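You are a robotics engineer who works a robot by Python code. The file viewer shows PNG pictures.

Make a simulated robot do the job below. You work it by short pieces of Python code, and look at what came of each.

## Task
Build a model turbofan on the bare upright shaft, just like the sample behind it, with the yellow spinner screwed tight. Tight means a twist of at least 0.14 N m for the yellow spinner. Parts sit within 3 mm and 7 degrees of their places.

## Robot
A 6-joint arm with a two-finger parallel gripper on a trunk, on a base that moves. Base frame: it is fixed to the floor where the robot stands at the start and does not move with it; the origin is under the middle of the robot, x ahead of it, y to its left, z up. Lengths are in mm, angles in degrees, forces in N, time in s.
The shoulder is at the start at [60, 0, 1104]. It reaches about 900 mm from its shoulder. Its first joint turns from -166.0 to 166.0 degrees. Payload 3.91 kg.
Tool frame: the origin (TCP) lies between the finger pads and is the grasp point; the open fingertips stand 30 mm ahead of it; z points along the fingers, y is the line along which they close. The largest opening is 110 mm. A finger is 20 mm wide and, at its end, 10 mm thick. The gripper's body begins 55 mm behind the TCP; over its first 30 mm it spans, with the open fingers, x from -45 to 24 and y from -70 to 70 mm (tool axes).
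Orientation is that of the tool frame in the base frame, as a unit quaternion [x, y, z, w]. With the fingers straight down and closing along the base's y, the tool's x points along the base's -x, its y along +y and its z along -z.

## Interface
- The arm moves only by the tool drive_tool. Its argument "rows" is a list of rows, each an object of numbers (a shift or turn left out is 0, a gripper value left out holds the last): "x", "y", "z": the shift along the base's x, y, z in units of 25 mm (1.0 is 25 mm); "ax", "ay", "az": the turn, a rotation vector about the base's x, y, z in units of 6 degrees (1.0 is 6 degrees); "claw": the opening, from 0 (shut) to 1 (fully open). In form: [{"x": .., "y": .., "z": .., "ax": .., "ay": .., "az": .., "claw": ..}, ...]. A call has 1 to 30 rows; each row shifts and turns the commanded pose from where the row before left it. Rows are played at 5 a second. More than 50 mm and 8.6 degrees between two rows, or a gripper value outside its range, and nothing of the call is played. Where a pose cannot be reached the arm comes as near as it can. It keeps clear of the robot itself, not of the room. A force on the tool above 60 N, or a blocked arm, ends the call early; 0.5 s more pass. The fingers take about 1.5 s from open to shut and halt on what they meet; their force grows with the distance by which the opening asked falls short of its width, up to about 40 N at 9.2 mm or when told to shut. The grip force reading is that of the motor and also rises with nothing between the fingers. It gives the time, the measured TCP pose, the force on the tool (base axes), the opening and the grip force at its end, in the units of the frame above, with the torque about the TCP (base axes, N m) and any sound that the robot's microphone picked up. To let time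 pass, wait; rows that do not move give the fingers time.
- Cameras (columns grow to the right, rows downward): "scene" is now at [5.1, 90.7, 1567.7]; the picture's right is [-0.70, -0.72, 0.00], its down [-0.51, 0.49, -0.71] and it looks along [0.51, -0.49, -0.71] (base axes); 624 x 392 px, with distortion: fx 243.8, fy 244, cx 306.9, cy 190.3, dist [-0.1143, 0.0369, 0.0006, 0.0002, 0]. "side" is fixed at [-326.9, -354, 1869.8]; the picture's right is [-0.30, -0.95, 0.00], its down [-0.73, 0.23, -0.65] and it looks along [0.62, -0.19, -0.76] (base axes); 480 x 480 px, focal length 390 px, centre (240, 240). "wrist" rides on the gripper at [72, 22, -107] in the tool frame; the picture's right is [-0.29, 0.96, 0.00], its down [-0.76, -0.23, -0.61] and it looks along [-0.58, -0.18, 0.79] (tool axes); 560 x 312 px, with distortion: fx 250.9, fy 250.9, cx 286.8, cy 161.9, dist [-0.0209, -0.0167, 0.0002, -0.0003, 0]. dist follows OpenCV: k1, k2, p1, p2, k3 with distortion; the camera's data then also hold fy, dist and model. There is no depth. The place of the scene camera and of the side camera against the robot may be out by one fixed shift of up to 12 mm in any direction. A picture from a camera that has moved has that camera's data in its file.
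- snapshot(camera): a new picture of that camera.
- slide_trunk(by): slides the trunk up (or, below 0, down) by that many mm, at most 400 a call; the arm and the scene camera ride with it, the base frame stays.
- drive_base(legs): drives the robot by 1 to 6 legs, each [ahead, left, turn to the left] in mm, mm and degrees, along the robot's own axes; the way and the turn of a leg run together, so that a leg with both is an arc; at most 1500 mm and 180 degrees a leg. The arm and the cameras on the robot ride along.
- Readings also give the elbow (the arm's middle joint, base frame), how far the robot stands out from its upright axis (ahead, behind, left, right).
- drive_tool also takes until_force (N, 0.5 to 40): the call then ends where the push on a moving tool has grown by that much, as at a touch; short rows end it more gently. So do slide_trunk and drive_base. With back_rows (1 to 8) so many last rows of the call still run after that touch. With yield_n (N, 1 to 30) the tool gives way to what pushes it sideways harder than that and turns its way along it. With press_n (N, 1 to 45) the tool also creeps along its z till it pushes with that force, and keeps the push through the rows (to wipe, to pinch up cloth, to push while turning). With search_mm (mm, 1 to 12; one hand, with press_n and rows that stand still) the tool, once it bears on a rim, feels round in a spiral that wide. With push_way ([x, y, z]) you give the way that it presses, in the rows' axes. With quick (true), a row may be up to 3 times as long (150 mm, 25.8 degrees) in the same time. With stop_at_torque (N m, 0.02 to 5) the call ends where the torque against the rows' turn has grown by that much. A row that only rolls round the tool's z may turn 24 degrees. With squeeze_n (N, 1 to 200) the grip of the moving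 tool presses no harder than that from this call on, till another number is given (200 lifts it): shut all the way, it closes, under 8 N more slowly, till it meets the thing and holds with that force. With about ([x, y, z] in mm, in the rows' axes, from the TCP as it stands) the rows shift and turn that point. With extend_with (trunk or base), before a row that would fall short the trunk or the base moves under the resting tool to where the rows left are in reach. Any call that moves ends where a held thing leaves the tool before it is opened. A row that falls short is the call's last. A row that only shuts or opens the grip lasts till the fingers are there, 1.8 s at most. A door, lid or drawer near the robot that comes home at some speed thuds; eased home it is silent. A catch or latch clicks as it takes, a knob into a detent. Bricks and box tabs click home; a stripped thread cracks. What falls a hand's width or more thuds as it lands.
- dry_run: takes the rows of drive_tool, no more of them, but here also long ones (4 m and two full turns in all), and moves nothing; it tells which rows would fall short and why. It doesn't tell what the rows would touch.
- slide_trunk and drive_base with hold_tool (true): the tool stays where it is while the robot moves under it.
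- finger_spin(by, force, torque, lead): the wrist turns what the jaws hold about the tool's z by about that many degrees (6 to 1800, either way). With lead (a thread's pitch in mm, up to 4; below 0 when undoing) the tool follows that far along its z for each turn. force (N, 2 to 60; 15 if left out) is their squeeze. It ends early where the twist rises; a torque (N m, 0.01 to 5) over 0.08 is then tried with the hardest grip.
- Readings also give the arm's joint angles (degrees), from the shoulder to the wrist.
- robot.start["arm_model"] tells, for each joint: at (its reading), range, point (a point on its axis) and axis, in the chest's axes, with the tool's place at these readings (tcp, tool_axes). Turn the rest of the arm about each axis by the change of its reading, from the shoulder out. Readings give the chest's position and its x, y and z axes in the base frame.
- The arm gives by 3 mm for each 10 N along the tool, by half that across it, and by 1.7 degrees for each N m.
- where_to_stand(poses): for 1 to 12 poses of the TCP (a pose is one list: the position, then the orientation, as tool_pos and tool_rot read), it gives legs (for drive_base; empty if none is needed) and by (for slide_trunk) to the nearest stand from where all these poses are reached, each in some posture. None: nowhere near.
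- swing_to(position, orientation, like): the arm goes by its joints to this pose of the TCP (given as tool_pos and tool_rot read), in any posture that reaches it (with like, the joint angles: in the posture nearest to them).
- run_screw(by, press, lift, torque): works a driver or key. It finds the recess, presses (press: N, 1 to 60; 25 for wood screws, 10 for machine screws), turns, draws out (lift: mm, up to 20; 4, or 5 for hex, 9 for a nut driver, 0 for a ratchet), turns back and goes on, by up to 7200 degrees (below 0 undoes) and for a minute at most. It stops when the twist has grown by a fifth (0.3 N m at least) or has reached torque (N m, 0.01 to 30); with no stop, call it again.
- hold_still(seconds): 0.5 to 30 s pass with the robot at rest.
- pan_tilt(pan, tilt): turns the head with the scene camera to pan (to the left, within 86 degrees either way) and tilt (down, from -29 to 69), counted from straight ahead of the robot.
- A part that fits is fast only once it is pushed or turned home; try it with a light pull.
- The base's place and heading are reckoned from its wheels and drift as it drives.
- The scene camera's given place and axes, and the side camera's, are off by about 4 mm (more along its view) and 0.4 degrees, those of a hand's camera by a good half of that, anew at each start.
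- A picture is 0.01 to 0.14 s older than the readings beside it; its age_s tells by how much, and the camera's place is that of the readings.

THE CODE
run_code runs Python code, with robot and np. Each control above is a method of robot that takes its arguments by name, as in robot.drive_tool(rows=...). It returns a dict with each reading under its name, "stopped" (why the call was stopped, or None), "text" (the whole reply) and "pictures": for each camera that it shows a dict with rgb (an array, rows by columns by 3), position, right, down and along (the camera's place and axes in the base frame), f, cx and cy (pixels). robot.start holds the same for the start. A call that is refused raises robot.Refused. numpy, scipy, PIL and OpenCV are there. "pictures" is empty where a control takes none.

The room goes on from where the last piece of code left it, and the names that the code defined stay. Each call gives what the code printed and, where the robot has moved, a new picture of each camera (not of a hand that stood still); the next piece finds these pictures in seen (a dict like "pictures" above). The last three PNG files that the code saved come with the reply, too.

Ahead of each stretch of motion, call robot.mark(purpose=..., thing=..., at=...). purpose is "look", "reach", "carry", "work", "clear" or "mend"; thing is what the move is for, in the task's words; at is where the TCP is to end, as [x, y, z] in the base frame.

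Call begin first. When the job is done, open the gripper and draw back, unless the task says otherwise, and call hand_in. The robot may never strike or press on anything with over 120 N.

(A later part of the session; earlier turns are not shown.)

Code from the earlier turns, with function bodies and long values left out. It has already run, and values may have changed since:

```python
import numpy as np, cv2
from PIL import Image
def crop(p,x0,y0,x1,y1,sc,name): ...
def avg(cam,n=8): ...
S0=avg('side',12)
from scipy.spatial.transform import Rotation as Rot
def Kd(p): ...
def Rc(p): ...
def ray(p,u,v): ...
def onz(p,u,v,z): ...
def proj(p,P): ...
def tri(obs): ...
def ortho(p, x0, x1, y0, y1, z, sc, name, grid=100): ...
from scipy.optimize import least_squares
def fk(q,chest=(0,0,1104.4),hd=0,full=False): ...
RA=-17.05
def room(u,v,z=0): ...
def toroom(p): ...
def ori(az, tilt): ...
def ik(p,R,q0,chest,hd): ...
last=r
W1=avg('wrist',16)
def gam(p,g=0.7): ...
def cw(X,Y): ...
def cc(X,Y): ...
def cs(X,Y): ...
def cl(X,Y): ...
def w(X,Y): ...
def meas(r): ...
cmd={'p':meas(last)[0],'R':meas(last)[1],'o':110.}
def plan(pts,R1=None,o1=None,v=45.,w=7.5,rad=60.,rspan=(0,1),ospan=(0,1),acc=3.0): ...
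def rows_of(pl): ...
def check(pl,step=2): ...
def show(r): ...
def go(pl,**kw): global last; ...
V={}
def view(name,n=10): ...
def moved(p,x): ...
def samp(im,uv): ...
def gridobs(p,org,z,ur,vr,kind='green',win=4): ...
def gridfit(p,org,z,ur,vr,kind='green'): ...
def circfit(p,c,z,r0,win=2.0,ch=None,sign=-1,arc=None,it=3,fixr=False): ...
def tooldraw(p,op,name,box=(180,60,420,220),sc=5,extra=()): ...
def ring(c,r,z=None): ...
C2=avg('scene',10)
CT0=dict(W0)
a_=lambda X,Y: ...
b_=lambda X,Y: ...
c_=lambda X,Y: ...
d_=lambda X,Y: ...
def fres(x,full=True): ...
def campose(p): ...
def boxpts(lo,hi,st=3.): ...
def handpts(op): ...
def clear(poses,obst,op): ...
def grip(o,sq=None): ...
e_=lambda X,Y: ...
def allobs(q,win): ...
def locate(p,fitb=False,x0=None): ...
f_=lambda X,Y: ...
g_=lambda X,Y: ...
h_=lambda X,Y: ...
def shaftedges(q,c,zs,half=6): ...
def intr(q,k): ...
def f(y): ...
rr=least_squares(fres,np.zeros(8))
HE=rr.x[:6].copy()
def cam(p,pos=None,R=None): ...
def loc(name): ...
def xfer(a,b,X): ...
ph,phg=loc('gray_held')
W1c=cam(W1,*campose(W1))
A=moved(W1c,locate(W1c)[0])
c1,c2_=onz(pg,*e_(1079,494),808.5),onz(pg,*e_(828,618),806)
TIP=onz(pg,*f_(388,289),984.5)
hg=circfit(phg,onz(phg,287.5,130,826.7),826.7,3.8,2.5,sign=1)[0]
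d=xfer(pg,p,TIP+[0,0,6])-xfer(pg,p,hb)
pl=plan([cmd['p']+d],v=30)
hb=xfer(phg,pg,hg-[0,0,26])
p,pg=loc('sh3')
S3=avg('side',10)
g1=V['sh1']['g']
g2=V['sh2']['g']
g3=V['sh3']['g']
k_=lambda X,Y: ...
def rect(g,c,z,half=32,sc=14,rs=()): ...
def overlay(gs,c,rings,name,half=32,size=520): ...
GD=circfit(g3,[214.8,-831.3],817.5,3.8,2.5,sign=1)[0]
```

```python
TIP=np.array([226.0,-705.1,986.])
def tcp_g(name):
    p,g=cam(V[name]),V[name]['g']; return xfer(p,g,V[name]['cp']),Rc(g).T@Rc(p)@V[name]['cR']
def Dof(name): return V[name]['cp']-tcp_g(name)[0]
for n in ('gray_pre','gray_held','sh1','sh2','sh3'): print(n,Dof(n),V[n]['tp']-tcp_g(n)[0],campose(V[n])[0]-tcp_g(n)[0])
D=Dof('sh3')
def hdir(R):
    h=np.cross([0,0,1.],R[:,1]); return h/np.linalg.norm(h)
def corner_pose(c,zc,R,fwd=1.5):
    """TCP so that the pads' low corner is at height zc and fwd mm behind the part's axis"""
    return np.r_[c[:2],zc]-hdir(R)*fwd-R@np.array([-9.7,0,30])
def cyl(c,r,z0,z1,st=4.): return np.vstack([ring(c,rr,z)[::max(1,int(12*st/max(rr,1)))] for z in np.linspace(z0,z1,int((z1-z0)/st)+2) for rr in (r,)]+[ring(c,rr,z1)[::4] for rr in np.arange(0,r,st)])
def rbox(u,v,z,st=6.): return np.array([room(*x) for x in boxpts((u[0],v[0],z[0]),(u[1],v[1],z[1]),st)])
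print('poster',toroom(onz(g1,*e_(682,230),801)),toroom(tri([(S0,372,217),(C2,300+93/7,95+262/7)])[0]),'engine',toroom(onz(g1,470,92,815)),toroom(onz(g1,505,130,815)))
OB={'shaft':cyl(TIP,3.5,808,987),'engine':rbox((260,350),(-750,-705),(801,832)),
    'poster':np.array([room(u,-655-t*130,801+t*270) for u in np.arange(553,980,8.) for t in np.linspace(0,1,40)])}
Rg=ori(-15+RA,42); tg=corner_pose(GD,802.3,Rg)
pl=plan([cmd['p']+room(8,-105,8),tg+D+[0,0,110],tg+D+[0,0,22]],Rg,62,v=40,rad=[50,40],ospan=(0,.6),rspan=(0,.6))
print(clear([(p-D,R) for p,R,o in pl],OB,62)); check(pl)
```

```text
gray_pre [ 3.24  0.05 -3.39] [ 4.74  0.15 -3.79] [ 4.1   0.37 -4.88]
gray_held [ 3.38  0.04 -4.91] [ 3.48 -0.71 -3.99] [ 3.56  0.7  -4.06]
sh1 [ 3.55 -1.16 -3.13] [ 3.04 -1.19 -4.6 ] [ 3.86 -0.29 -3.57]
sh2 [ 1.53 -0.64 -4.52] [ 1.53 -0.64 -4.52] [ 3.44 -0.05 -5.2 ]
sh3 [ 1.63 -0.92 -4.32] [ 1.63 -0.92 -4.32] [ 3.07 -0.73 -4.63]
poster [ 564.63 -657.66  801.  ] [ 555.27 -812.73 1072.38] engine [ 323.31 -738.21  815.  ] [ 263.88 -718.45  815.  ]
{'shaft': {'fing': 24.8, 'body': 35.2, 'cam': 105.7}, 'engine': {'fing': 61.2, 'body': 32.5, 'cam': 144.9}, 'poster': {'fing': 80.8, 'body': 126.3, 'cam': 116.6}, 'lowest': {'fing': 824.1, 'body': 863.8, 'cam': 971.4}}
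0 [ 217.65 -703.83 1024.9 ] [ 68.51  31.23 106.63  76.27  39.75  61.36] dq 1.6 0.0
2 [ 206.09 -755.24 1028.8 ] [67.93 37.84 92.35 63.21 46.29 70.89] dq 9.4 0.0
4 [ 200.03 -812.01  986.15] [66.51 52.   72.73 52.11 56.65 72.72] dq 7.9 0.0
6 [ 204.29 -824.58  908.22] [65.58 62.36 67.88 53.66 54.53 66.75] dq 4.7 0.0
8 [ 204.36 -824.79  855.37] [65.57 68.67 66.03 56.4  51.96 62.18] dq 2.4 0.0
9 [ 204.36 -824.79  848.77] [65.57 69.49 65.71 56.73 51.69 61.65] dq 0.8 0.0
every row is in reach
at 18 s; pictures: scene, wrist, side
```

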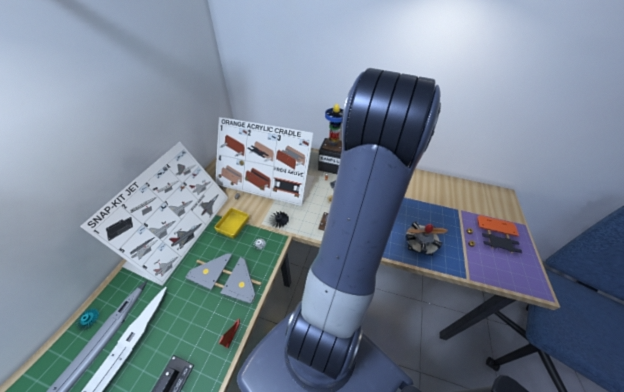

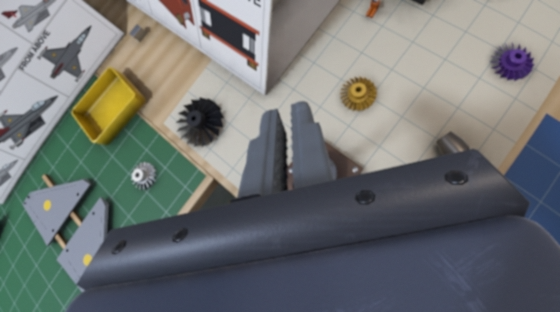

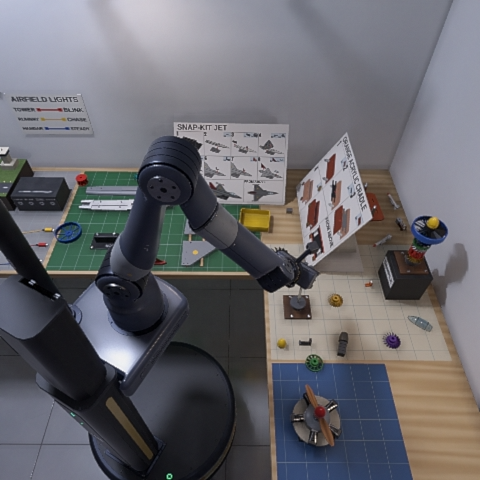

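```python
pl=plan([cmd['p']+room(8,-105,8),tg+D+[0,0,110],tg+D+[0,0,22]],Rg,62,v=34,rad=[50,40],ospan=(0,.6),rspan=(0,.6))
robot.mark(purpose='reach',thing='gold turbine',at=(tg+D).tolist())
r=go(pl,squeeze_n=200)
def look(name,n=12):
    avg('wrist',6); view(name,n); p,g=loc(name)
    t,R=tcp_g(name); print('  D',Dof(name),'rot err',np.degrees(Rot.from_matrix(R@cmd['R'].T).as_rotvec())); g['tp'],g['tR']=t,R
    return g
g=look('gold_pre')
for z in (816,817.5,819): print(circfit(g,GD,z,3.8,2.5,sign=1),circfit(g,GD,z,10,2,sign=-1))
overlay([g],GD,[(10,817.5),(14.5,810),(24,809),(24,802)],'a.png')
```

```text
t 21.8 pos [ 204.6 -824.   847.9] err [ 0.24  0.79 -0.87] [-0.22, -0.01, -0.11] F [-0.5, -0.2, 0.0] T [0.0, 0.01, -0.02] open 61.9 grip 0.1 q [65.6, 69.2, 0.0, 66.3, 57.2, 51.5, 61.1] chest [239.4, -200.0, 1103.5] stopped None
  >> joints allow a turn about the tool's z of: [110.0, -230.0]
  grid fit [-1.55  0.29  3.65 -0.08 -0.37  0.01] [4, 204] 0.025 
  D [ 0.76 -0.13 -3.8 ] rot err [-0.08 -0.37  0.01]
(array([ 215.08, -831.25,  816.  ]), 4.07, 0.03) (array([ 215.03, -831.21,  816.  ]), 9.86, 0.16)
(array([ 214.73, -831.25,  817.5 ]), 4.04, 0.03) (array([ 214.68, -831.21,  817.5 ]), 9.76, 0.16)
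(array([ 214.38, -831.25,  819.  ]), 4.0, 0.03) (array([ 214.33, -831.21,  819.  ]), 9.67, 0.16)
at 22 s; pictures: scene, wrist, side, a.png
```

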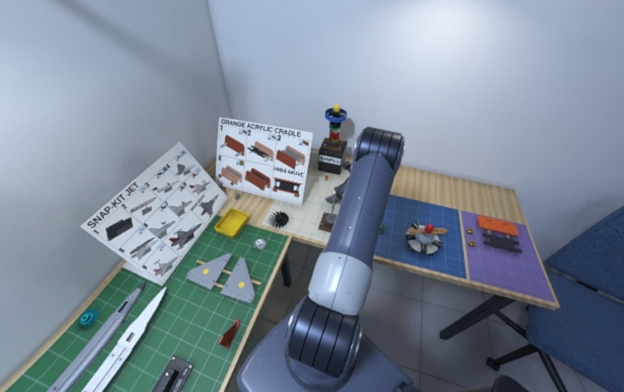

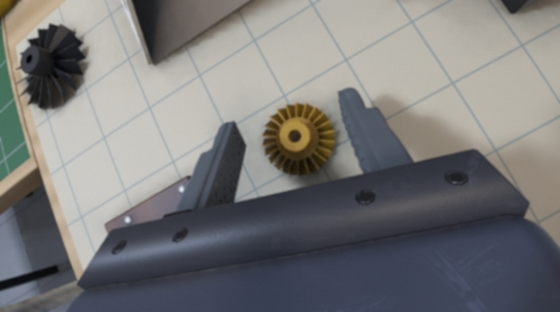

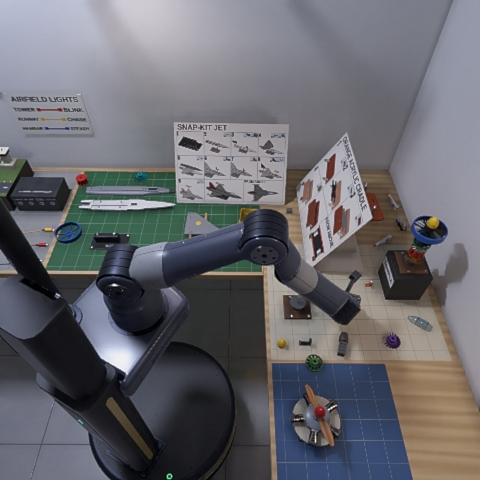

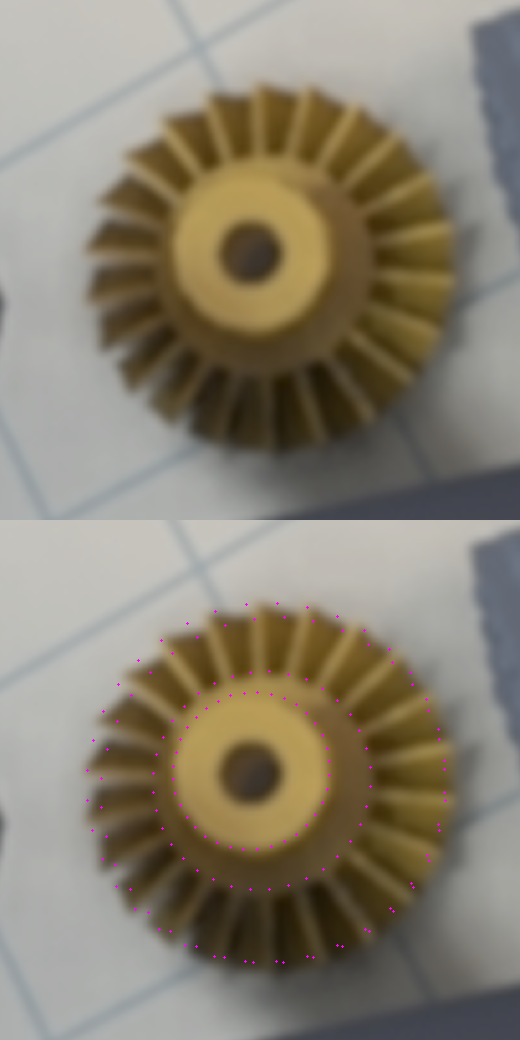

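```python
GD=np.array([214.75,-831.3,817.4]); D=Dof('gold_pre'); tg=corner_pose(GD,802.3,Rg)
pl=plan([tg+D],None,56,v=15,acc=2)
r=go(pl+[(pl[-1][0],pl[-1][1],40.5)])
g=look('gold_held')
print('corner',g['tp']+g['tR']@[-9.7,0,30])
for z in (816,817.4,819): print(circfit(g,GD,z,4,2.5,sign=1),circfit(g,GD,z,10,2,sign=-1))
tooldraw(g,r['opening'],'a.png',extra=[ring(GD,24,809)])
```

```text
t 23.5 pos [ 203.5 -825.   828.1] err [ 0.16 -1.2   0.82] [-0.22, -0.16, -0.23] F [0.0, -0.7, 4.1] T [0.03, -0.1, 0.0] open 48.1 grip 31.4 q [65.7, 71.7, 0.0, 65.2, 58.2, 50.9, 59.6] chest [239.3, -199.7, 1103.5] stopped None
  >> joints allow a turn about the tool's z of: [110.0, -230.0]
  grid fit [-1.67 -0.35  5.79 -0.09 -0.46 -0.  ] [0, 191] 0.023 
  D [ 0.69  0.55 -5.99] rot err [-0.09 -0.46 -0.  ]
corner [ 213.79 -831.22  804.58]
(array([ 215.17, -831.36,  816.  ]), 4.14, 0.03) (array([ 215.65, -831.18,  816.  ]), 10.29, 0.16)
(array([ 214.78, -831.35,  817.4 ]), 4.1, 0.03) (array([ 215.26, -831.18,  817.4 ]), 10.19, 0.16)
(array([ 214.34, -831.35,  819.  ]), 4.05, 0.03) (array([ 214.84, -831.19,  819.  ]), 10.09, 0.16)
at 24 s; pictures: scene, wrist, side, a.png
```

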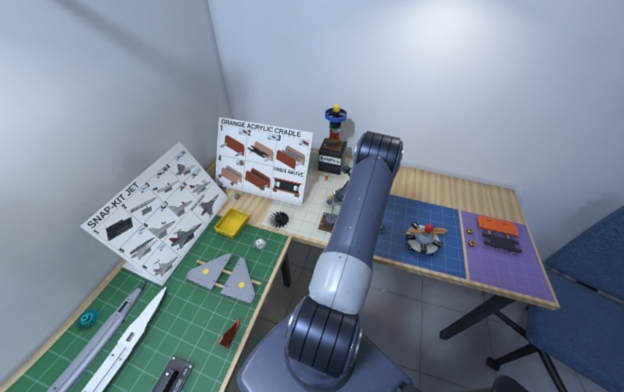

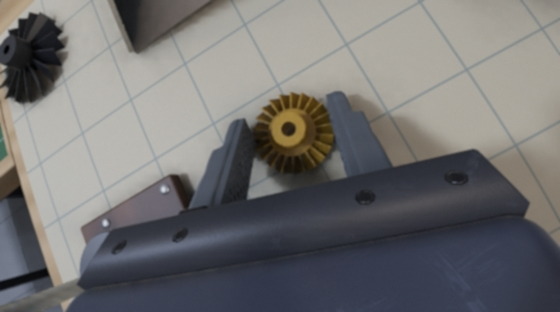

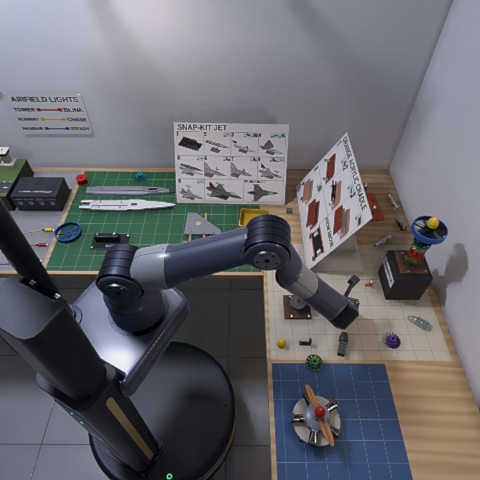

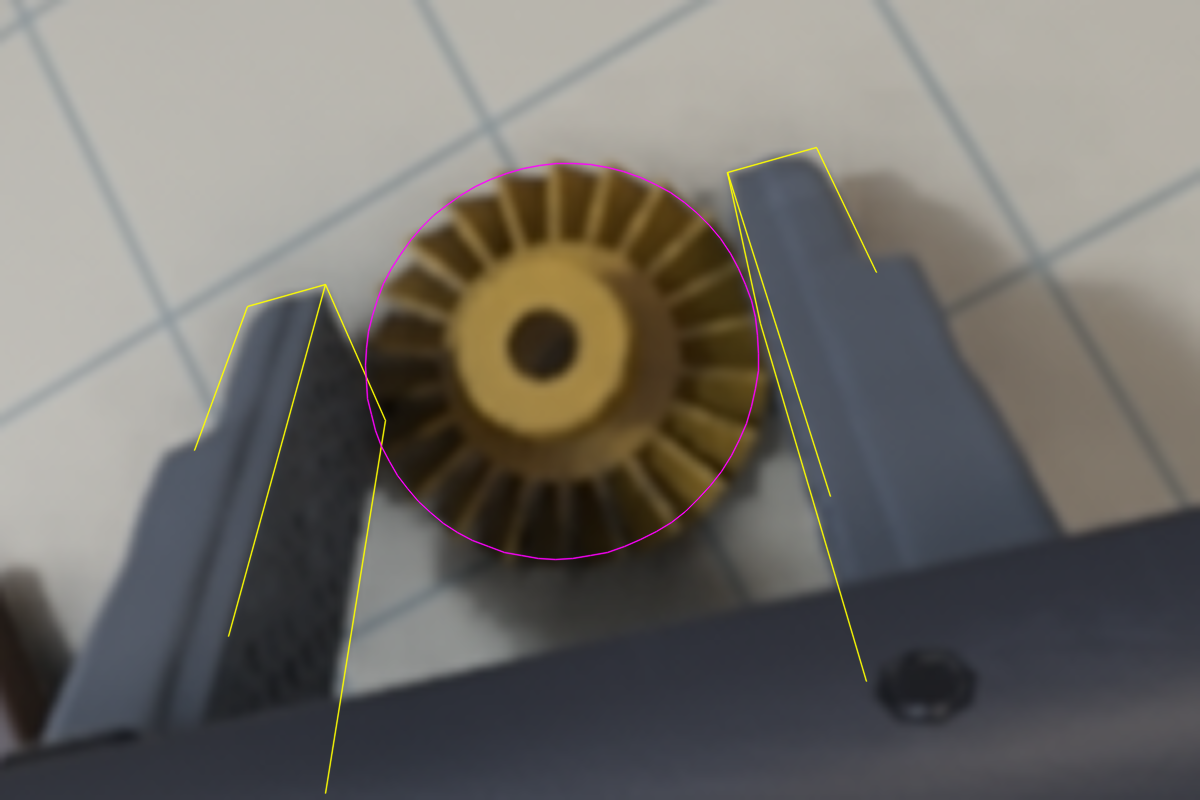

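```python
c=moved(CT0,HE)['position']; dv=c-[0,0,22]; HE[:3]+=dv/np.linalg.norm(dv)*3.6; print(HE)
for n in ('gray_pre','gray_held','sh1','sh3','gold_pre','gold_held'):
    g=V[n]['g']; g['tp'],g['tR']=tcp_g(n); print(n,Dof(n),V[n]['tp']-g['tp'])
def locate(p,fitb=False,x0=None):
    x=np.r_[-D,0,0,0.] if x0 is None else x0
    for win in (6,4,4):
        o=allobs(moved(p,x),win)
        def f(y):
            q=moved(p,y); out=[]
            for oo in o:
                if len(oo): X,U,N=oo; out.append(((proj(q,X)-U)*N).sum(1))
            return np.r_[np.concatenate(out),y[3:6]*.3]
        rr=least_squares(f,x,loss='cauchy',f_scale=.15); x=rr.x
    print('  grid fit',x,[len(oo[0]) if len(oo) else 0 for oo in o],np.median(np.abs(rr.fun)).round(3))
    return x,None
held={}
def sethold(g,top,h):
    held['top']=(np.array(top)-g['tp'])@g['tR']; held['bot']=(np.array(top)-[0,0,h]-g['tp'])@g['tR']; held['h']=h
def where(g):
    t,b=g['tp']+g['tR']@held['top'],g['tp']+g['tR']@held['bot']
    h=circfit(g,t,t[2],4,2.5,sign=1); print('  top',t,'seen',h,'bottom-tip',b-TIP); return t,b,h[0]
g=V['gold_held']['g']; sethold(g,[214.78,-831.35,817.4],16.4)
D=Dof('gold_pre'); Ra=g['tR']
over=TIP+[0,0,20]-Ra@held['bot']+D
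seat=np.r_[TIP[:2],834.5]-Ra@held['bot']+D
pl=plan([np.r_[cmd['p'][:2],over[2]+12],over],None,v=32,rad=70)
print(clear([(p-D,R) for p,R,o in pl],OB,48))
robot.mark(purpose='carry',thing='gold turbine',at=seat.tolist())
r=go(pl)
g=look('gold_over'); t,b,h=where(g)
tooldraw(g,0,'a.png',box=(220,80,380,210),sc=8,extra=[ring(TIP,2.6),ring(TIP,3.5,834.5),ring(TIP,23.4,834.5),ring(b,4.1),ring(t,4.1),ring(t,10)])
crop(gam(g),220,80,380,210,8,'b.png')
```

```text
[-1.2  -2.66  0.68 -0.24 -0.01 -0.14]
gray_pre [ 2.75 -1.13 -0.02] [ 4.25 -1.03 -0.42]
gray_held [ 3.28 -1.22 -1.54] [ 3.37 -1.97 -0.62]
sh1 [ 2.51 -0.44  0.24] [ 2.   -0.47 -1.23]
sh3 [ 0.59 -0.2  -0.95] [ 0.59 -0.2  -0.95]
gold_pre [-0.19 -0.09 -0.34] [ 0.05  0.7  -1.2 ]
gold_held [-0.28  0.58 -2.52] [-0.12 -0.62 -1.7 ]
{'shaft': {'fing': 21.9, 'body': 37.2, 'cam': 105.2}, 'engine': {'fing': 48.1, 'body': 13.7, 'cam': 125.8}, 'poster': {'fing': 81.6, 'body': 123.2, 'cam': 115.4}, 'lowest': {'fing': 803.9, 'body': 843.7, 'cam': 951.2}}
t 26.7 pos [ 217.  -699.1 1035.7] err [ 2.36 -0.87  1.24] [-0.23, 0.1, -0.02] F [0.1, -0.2, -0.3] T [0.04, -0.01, -0.03] open 47.9 grip 31.8 q [70.3, 34.3, 0.0, 94.4, 51.5, 58.1, 65.4] chest [241.1, -200.0, 1102.8] stopped None
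  >> joints allow a turn about the tool's z of: [100.0, -230.0]
  grid fit [-0.17 -0.06  1.5  -0.06 -0.14  0.01] [359, 278] 0.041
  D [-0.13  0.19 -1.56] rot err [-0.06 -0.14  0.01]
  top [ 225.87 -705.37 1023.56] seen (array([ 225.85, -705.35, 1023.56]), 4.15, 0.05) bottom-tip [-0.22 -0.26 21.16]
at 27 s; pictures: scene, wrist, side, a.png, b.png
```

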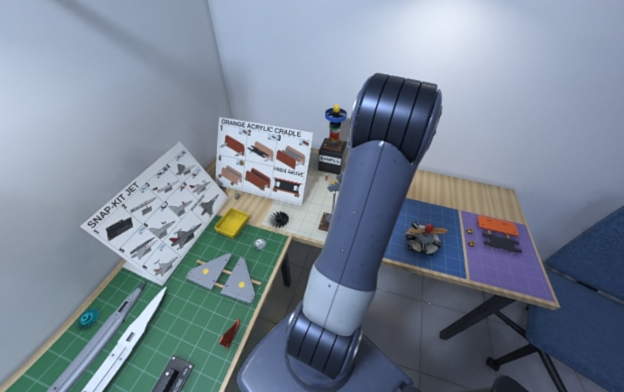

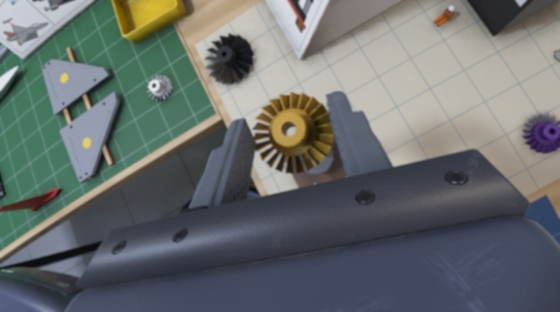

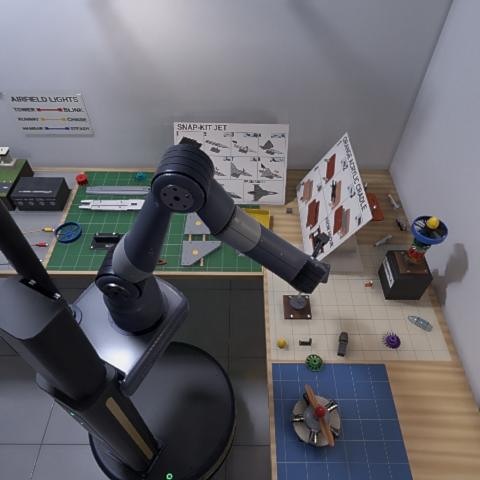

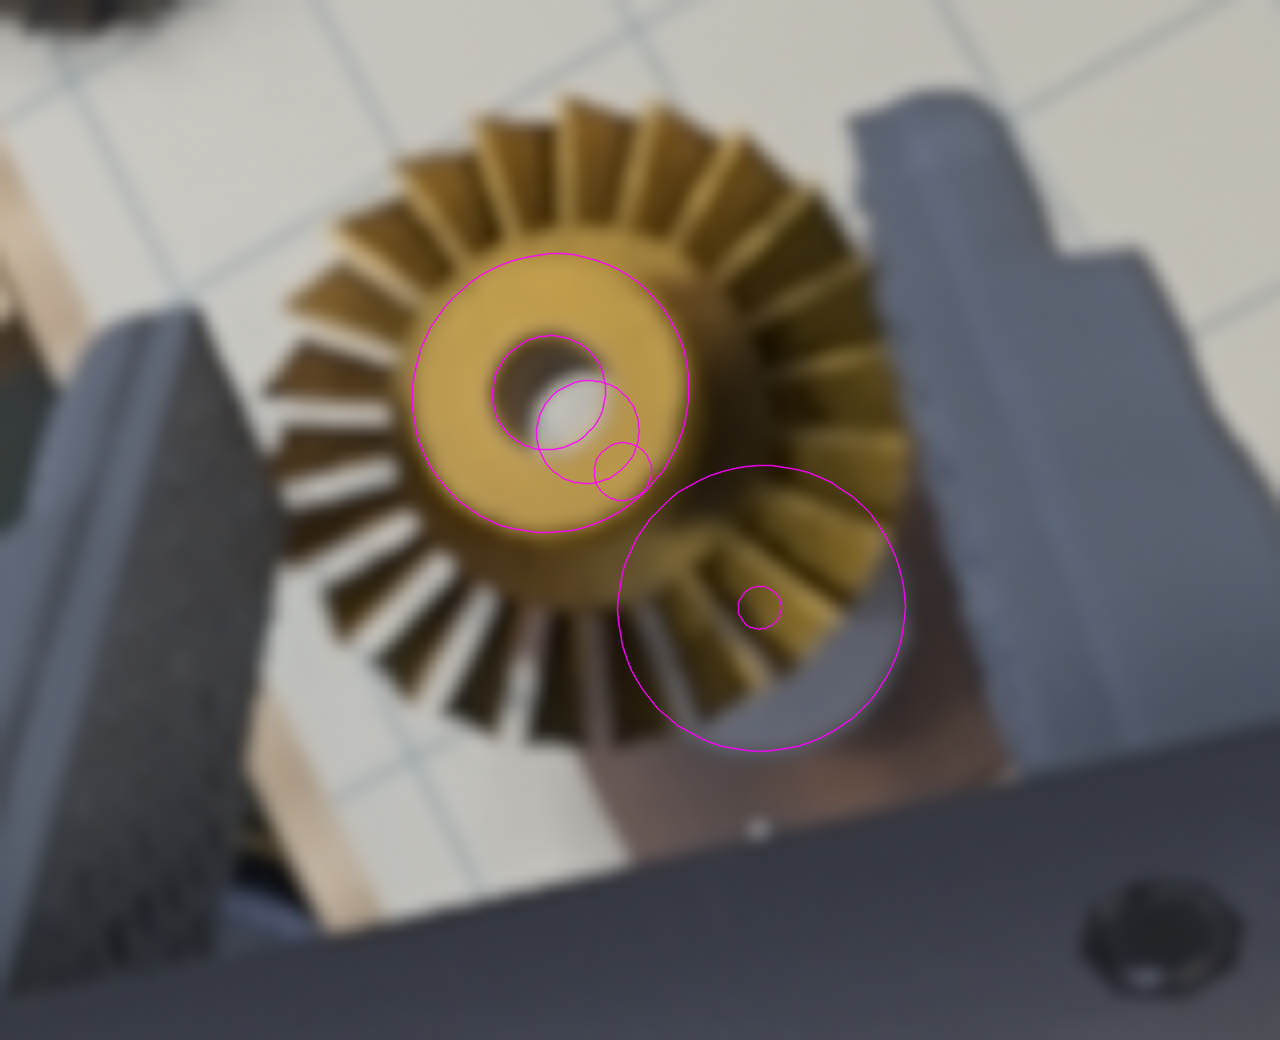

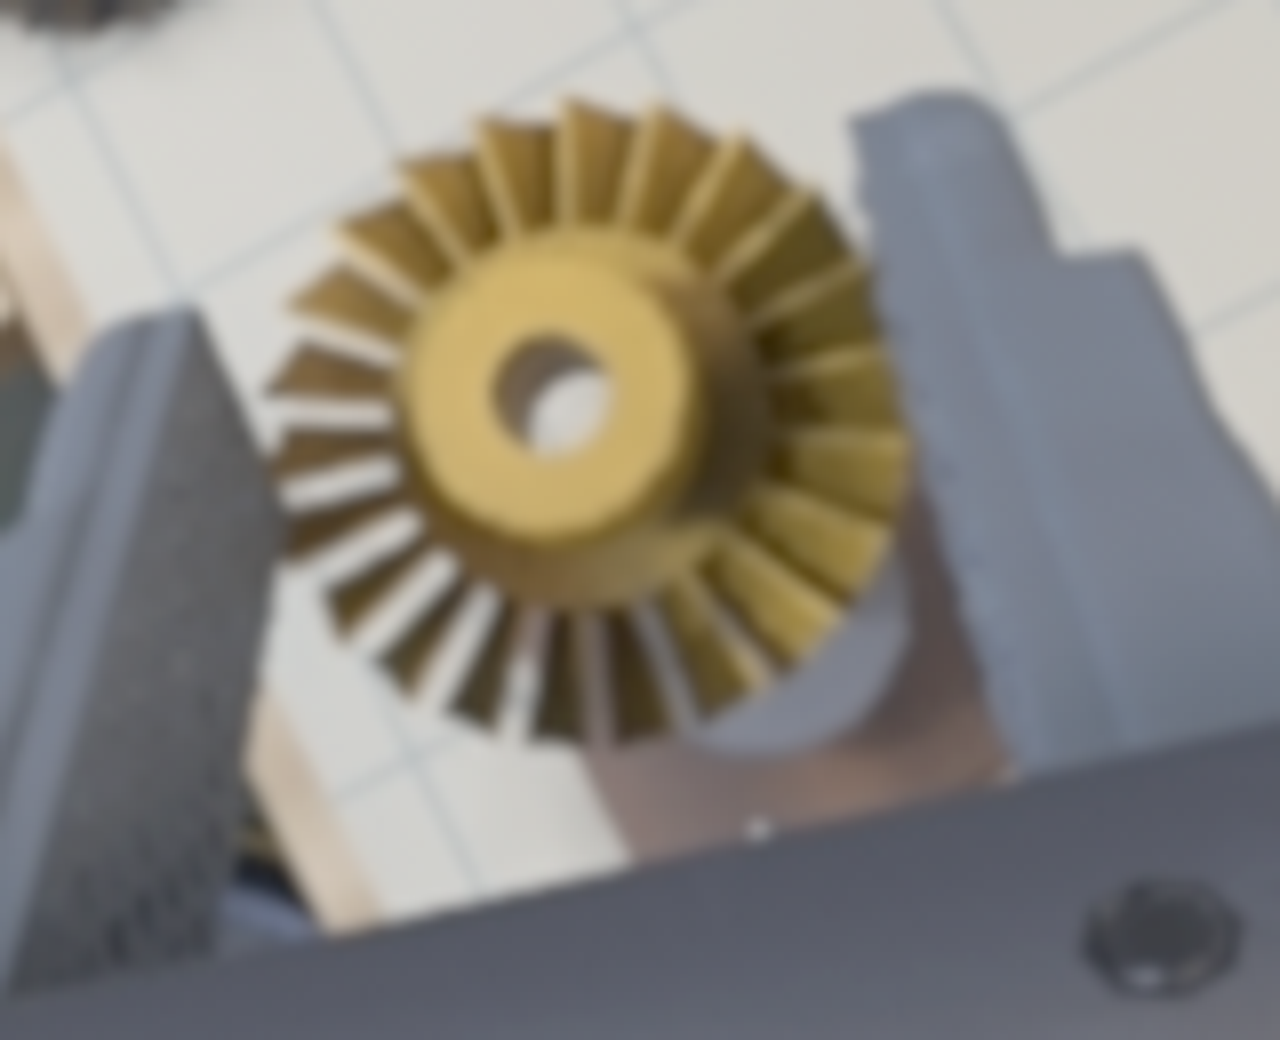

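```python
def line(d,step=5.):
    n=max(1,int(np.ceil(np.linalg.norm(d)/step))); return [(cmd['p']+np.array(d)*(i+1)/n,cmd['R'],None) for i in range(n)]
def down(lat,dz,step=5.,k=2):
    n=max(1,int(np.ceil(abs(dz)/step)))
    return [(cmd['p']+np.r_[np.array(lat[:2])*min(1,(i+1)/k),-dz*(i+1)/n],cmd['R'],None) for i in range(n)]
r=go(down(TIP-b,54),until_force=6)
g=look('gold_on'); t,b,h=where(g)
tooldraw(g,0,'a.png',box=(220,80,380,210),sc=8,extra=[ring(TIP,2.6),ring(TIP,3.5,974),ring(TIP,23.4,834.5),ring(t,4.1),ring(t,10)])
crop(gam(g),220,80,380,210,8,'b.png')
```

```text
t 29.3 pos [ 218.1 -699.   981.8] err [ 3.23 -1.04  1.34] [-0.23, 0.1, -0.02] F [-2.1, 1.2, 0.8] T [0.02, 0.01, 0.01] open 47.9 grip 31.2 q [70.2, 40.8, 0.0, 96.0, 55.9, 53.3, 57.6] chest [240.9, -200.0, 1102.8] stopped None
  >> joints allow a turn about the tool's z of: [110.0, -230.0]
  grid fit [ 0.15 -0.2   1.42 -0.04 -0.11  0.02] [223, 264] 0.036
  D [-0.4   0.28 -1.47] rot err [-0.04 -0.11  0.02]
  top [ 226.36 -705.19  969.46] seen (array([ 226.16, -705.39,  969.46]), 4.4, 0.09) bottom-tip [  0.26  -0.07 -32.94]
at 29 s; pictures: scene, wrist, side, a.png, b.png
```

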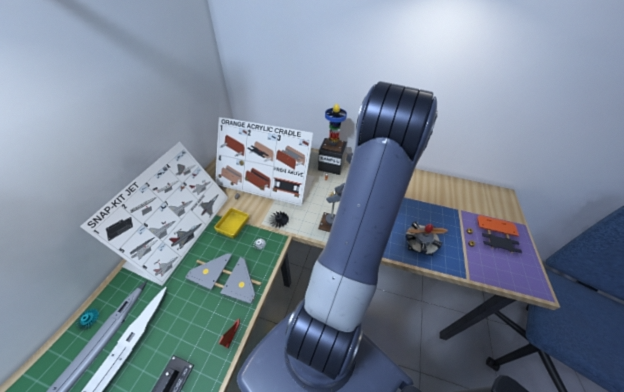

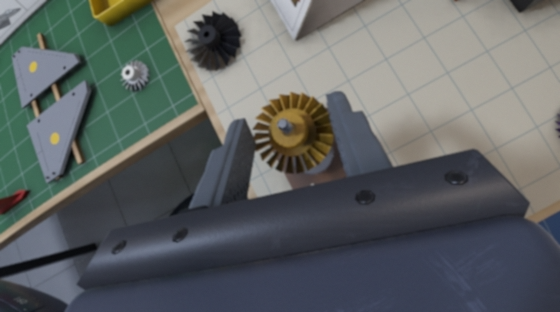

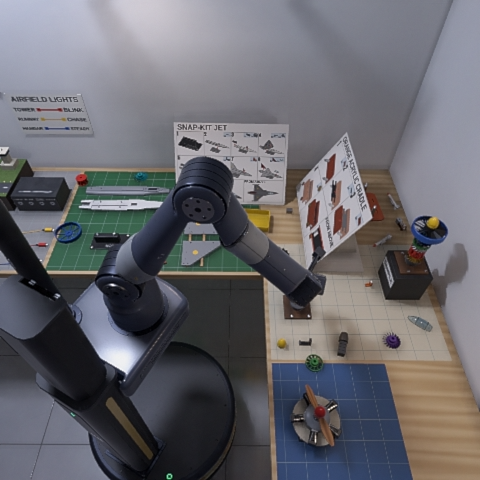

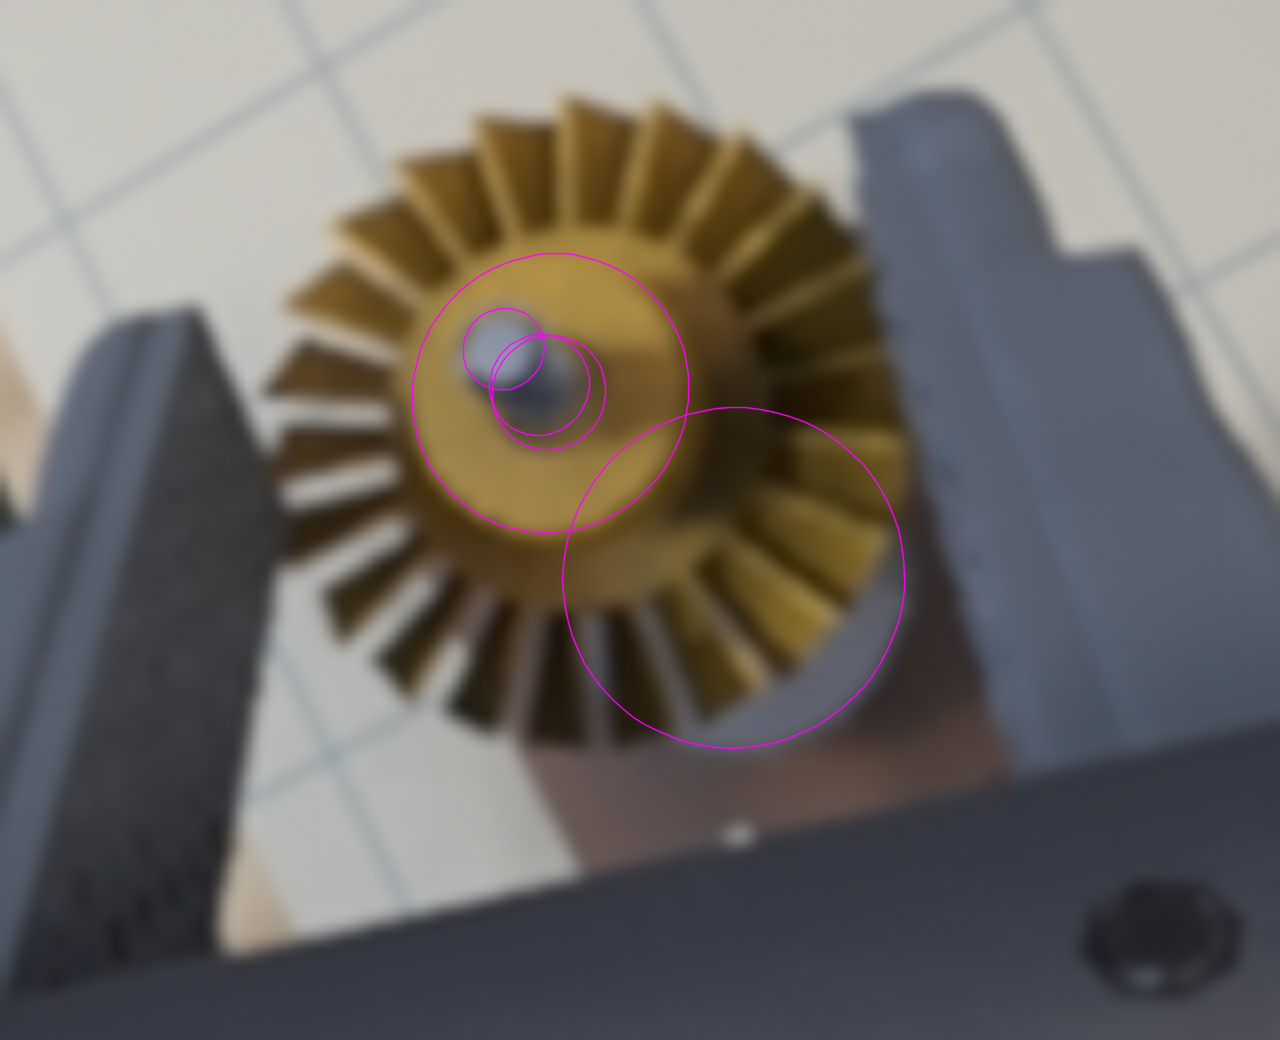

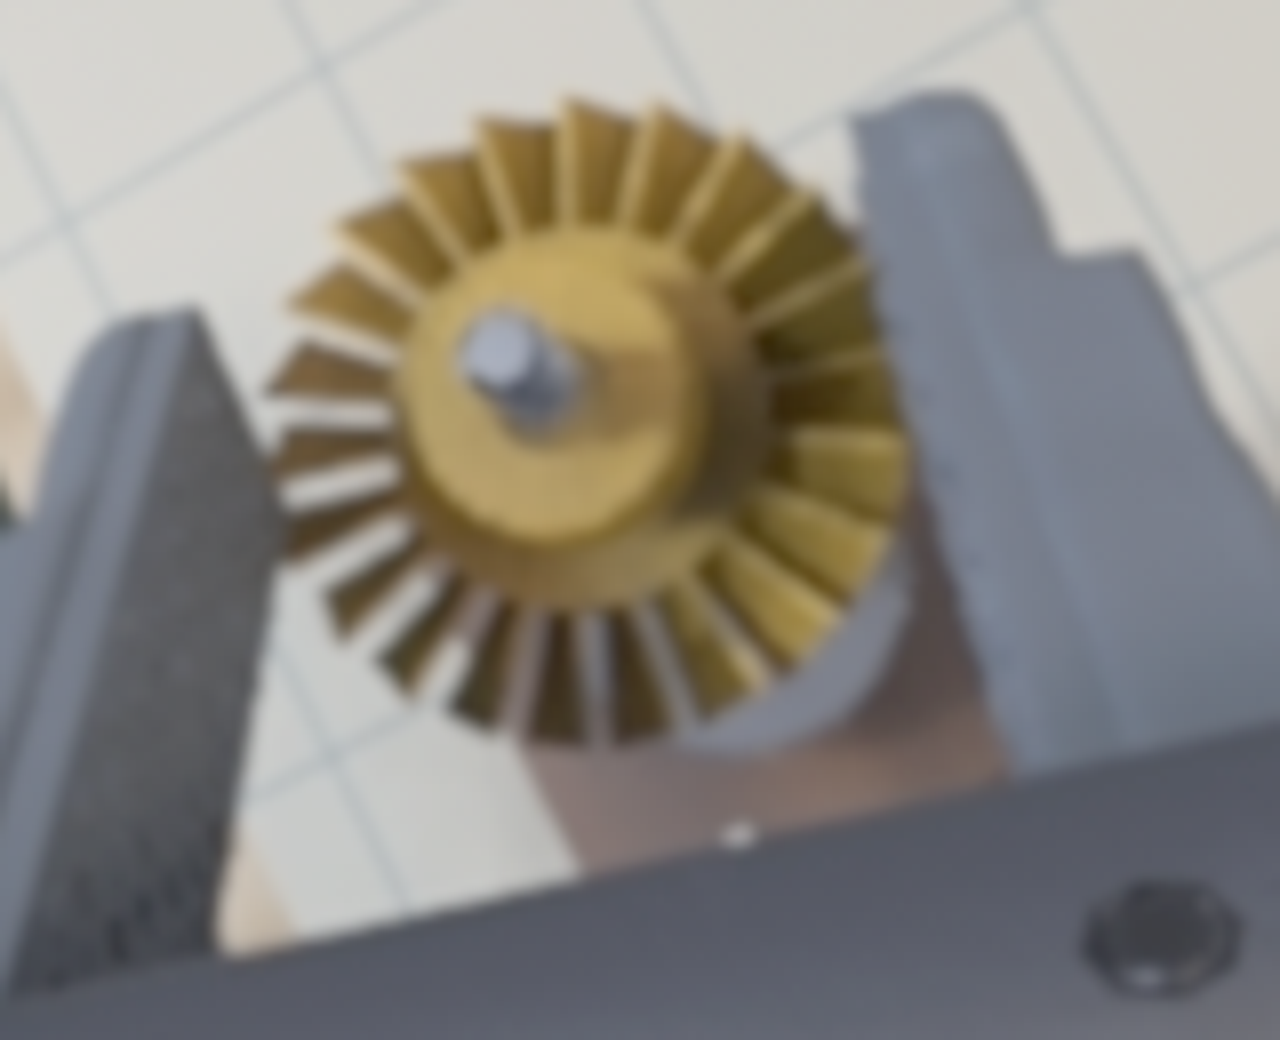

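```python
r=go(plan([cmd['p']+[-.5,.3,-(b[2]-834.5-7)]],v=16,acc=2))
if not r['stopped'] and np.linalg.norm(r['ft_force'])<12:
    r=go(line([0,0,-10],2),until_force=4)
g=look('gold_seat'); t,b,h=where(g)
crop(gam(g),100,0,420,210,4,'b.png')
```

```text
t 31.4 pos [ 215.2 -697.9  869.9] err [ 0.83 -0.24  1.  ] [-0.23, 0.1, -0.02] F [0.4, 0.4, -0.5] T [0.01, 0.02, -0.01] open 47.4 grip 29.4 q [70.4, 56.3, 0.0, 94.6, 66.2, 46.6, 41.4] chest [241.0, -200.2, 1102.8] stopped None
  >> joints allow a turn about the tool's z of: [130.0, -210.0]
t 32.9 pos [ 214.8 -697.7  865.1] err [ 0.43 -0.04  6.2 ] [-0.02, 0.31, -0.08] F [-1.2, 1.8, 2.2] T [0.07, 0.01, 0.01] open 47.4 grip 29.1 q [70.3, 57.0, 0.0, 94.3, 66.6, 46.3, 40.8] chest [240.9, -200.0, 1102.8] stopped stopped in row 5: the force on the tool changed by as much as was asked; the commanded pose now lies on the row's line, as far along as the tool got
  >> joints allow a turn about the tool's z of: [130.0, -210.0]
  >> stopped in row 5: the force on the tool changed by as much as was asked; the commanded pose now lies on the row's line, as far along as the tool got
  grid fit [-1.83 -0.22  0.37  0.01 -0.46  0.12] [74, 123] 0.032
  D [ 0.83  0.13 -0.58] rot err [ 0.01 -0.46  0.12]
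  top [ 225.07 -704.77  853.21] seen (array([ 225.71, -705.63,  853.21]), 4.19, 0.14) bottom-tip [  -1.01    0.35 -149.19]
at 33 s; pictures: scene, wrist, side, b.png
```

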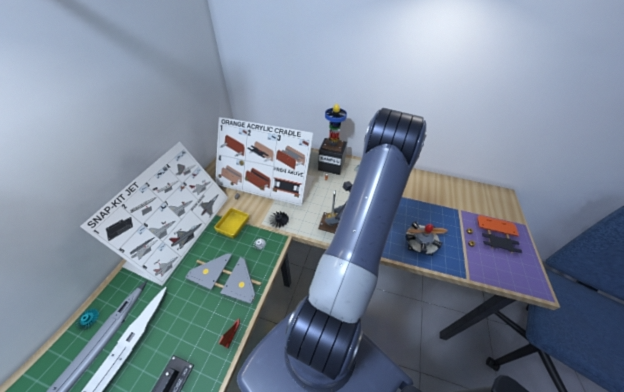

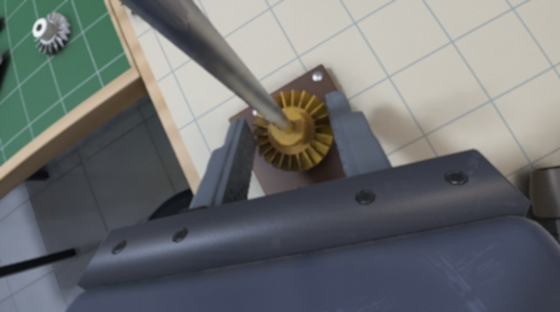

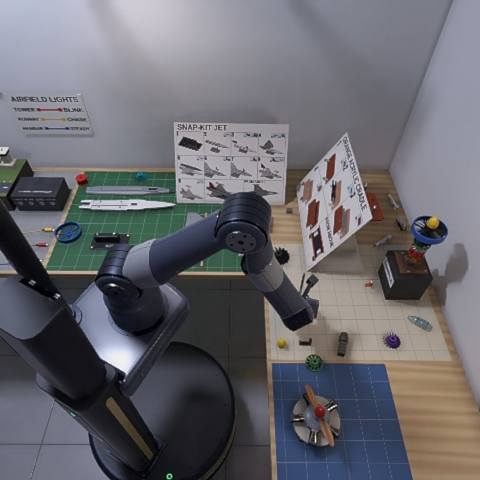

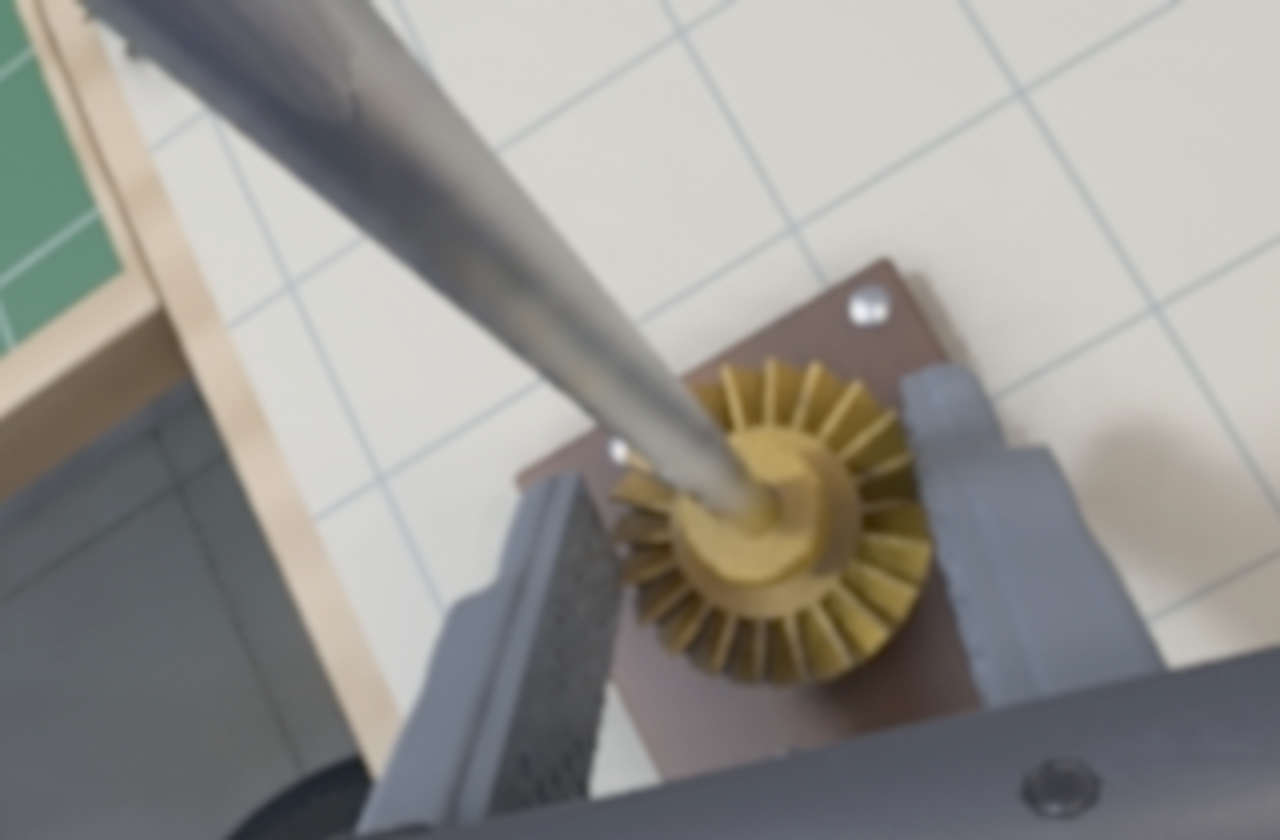

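```python
cmd['R']=V['gold_on']['cR'].copy(); cmd['p']=np.array([214.37,-697.66,864.3])
def go(pl,**kw):
    global last
    while pl:
        part,pl=pl[:30],pl[30:]; p0=cmd['p'].copy()
        r=robot.drive_tool(rows=rows_of(part),**kw); last=r
        cmd['p'],cmd['R']=part[-1][:2]
        if part[-1][2] is not None: cmd['o']=part[-1][2]
        show(r)
        if r['stopped']:
            m,R=meas(r)
            if "row's line" in r['stopped']:
                a=part[-2][0] if len(part)>1 else p0; d=(cmd['p']-a)/np.linalg.norm(cmd['p']-a); cmd['p']=cmd['p']+d*((m-cmd['p'])@d)
            else: cmd['p'],cmd['R']=m,R
            break
    return r
def gridobs_any(p,*a,**k): return gridobs(p,*a,**k)
def locfix(p,x0):
    q=dict(p); q['cx']-=.5; q['cy']-=.5; return q
Sg=dict(S0); Sg['cx']=Sg['cy']=239.5
Cg=dict(C2); Cg['cx']-=.5; Cg['cy']-=.5
KN={'white':[492.45,-605.23,817.5],'gold':GD,'gray':[567.4,-350.6,827],'tip':TIP-[0,0,1],'fan':[431.3,-718.4,823.7],'dot1':tri([(A,*w(351,426)),(V['gray_pre']['g'],511.5,146.8)])[0],'dot2':tri([(A,*w(613,664)),(g1,71,172)])[0]}
print(KN['dot1'],KN['dot2'])
so={'white':cl(1209,541),'gold':cs(478,591),'gray':cl(826,535),'tip':cs(319,474),'fan':cs(194,367),'dot1':cl(977,561),'dot2':cl(991,415)}
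rr=least_squares(lambda x:np.r_[np.concatenate([proj(moved(Sg,x),KN[k])[0]-(np.array(v[1:])-.5) for k,v in so.items()])/.25,x[:3]/10,x[3:]/.4],np.zeros(6)); print(rr.x,rr.fun[:14]*.25); Sg=moved(Sg,rr.x)
co={'white':cc(711,96)[1:],'gray':cc(408,663)[1:],'dot1':cc(575,437)[1:],'dot2':cc(288,331)[1:],'tip':(300+245/7-.5,95+672/7-.5)}
rr=least_squares(lambda x:np.r_[np.concatenate([proj(moved(Cg,x),KN[k])[0]-np.array(v) for k,v in co.items()])/.25,x[:3]/10,x[3:]/.4],np.zeros(6)); print(rr.x,rr.fun[:10]*.25); Cg=moved(Cg,rr.x)
sl=lambda X,Y:(Sg,X/5-.5,140+Y/5-.5); sr=lambda X,Y:(Sg,240+X/5-.5,180+Y/5-.5); wr=lambda X,Y:(A,420+X/8-.5,Y/8-.5); ct=lambda X,Y:(Cg,50+X/8-.5,280+Y/8-.5)
RD,e=tri([wr(846,297),sl(406,187)]); print('red',RD,e,toroom(RD))
TL,e=tri([ct(275,301),sl(703,172)]); print('teal',TL,e,toroom(TL))
print('fus hole',toroom(tri([wr(426,379),sl(507,241)])[0]),'fus end',toroom(onz(*wr(596,152),803)),toroom(onz(*wr(650,250),812)))
print('box',toroom(onz(*wr(845,65),801)),toroom(onz(*sl(310,352),801)),[toroom(onz(*sl(318,185),z)) for z in (860,880)],toroom(tri([sl(318,185),wr(1040,57)])[0]),'back edge',toroom(onz(*wr(900,500),801)))
overlay([A,Sg],RD,[(22,RD[2]),(22,801)],'a.png')
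```

```text
[ 530.04 -369.39 1069.1 ] [ 657.26 -486.77  812.14]
[322.59 170.21 343.08  -0.21  15.79  -9.08] [  2.58   2.24  -7.58  -8.14  11.33   9.74   6.67  11.06  -1.99  -0.81 -12.18 -17.15   1.94   4.06]
[179.45 -47.55  55.36   5.72  10.24  -5.28] [-1.72 -1.94  6.86  2.   -4.56 -2.43 -1.34  0.24  1.82  2.89]
red [ 919.91 -127.03  970.01] [15.4, 15.4] [916.72 148.28 970.01]
teal [ 933.38 -340.04  874.89] [8.0, 8.0] [992.06 -51.43 874.89]
fus hole [852.86  69.89 993.14] fus end [938.44 191.22 803.  ] [967.24 189.57 812.  ]
box [965.09 254.57 801.  ] [903.53 262.39 801.  ] [array([1020.98,  243.78,  860.  ]), array([1006.62,  237.56,  880.  ])] [911.95 205.41 968.39] back edge [1097.73  229.61  801.  ]
at 33 s; pictures: a.png
```

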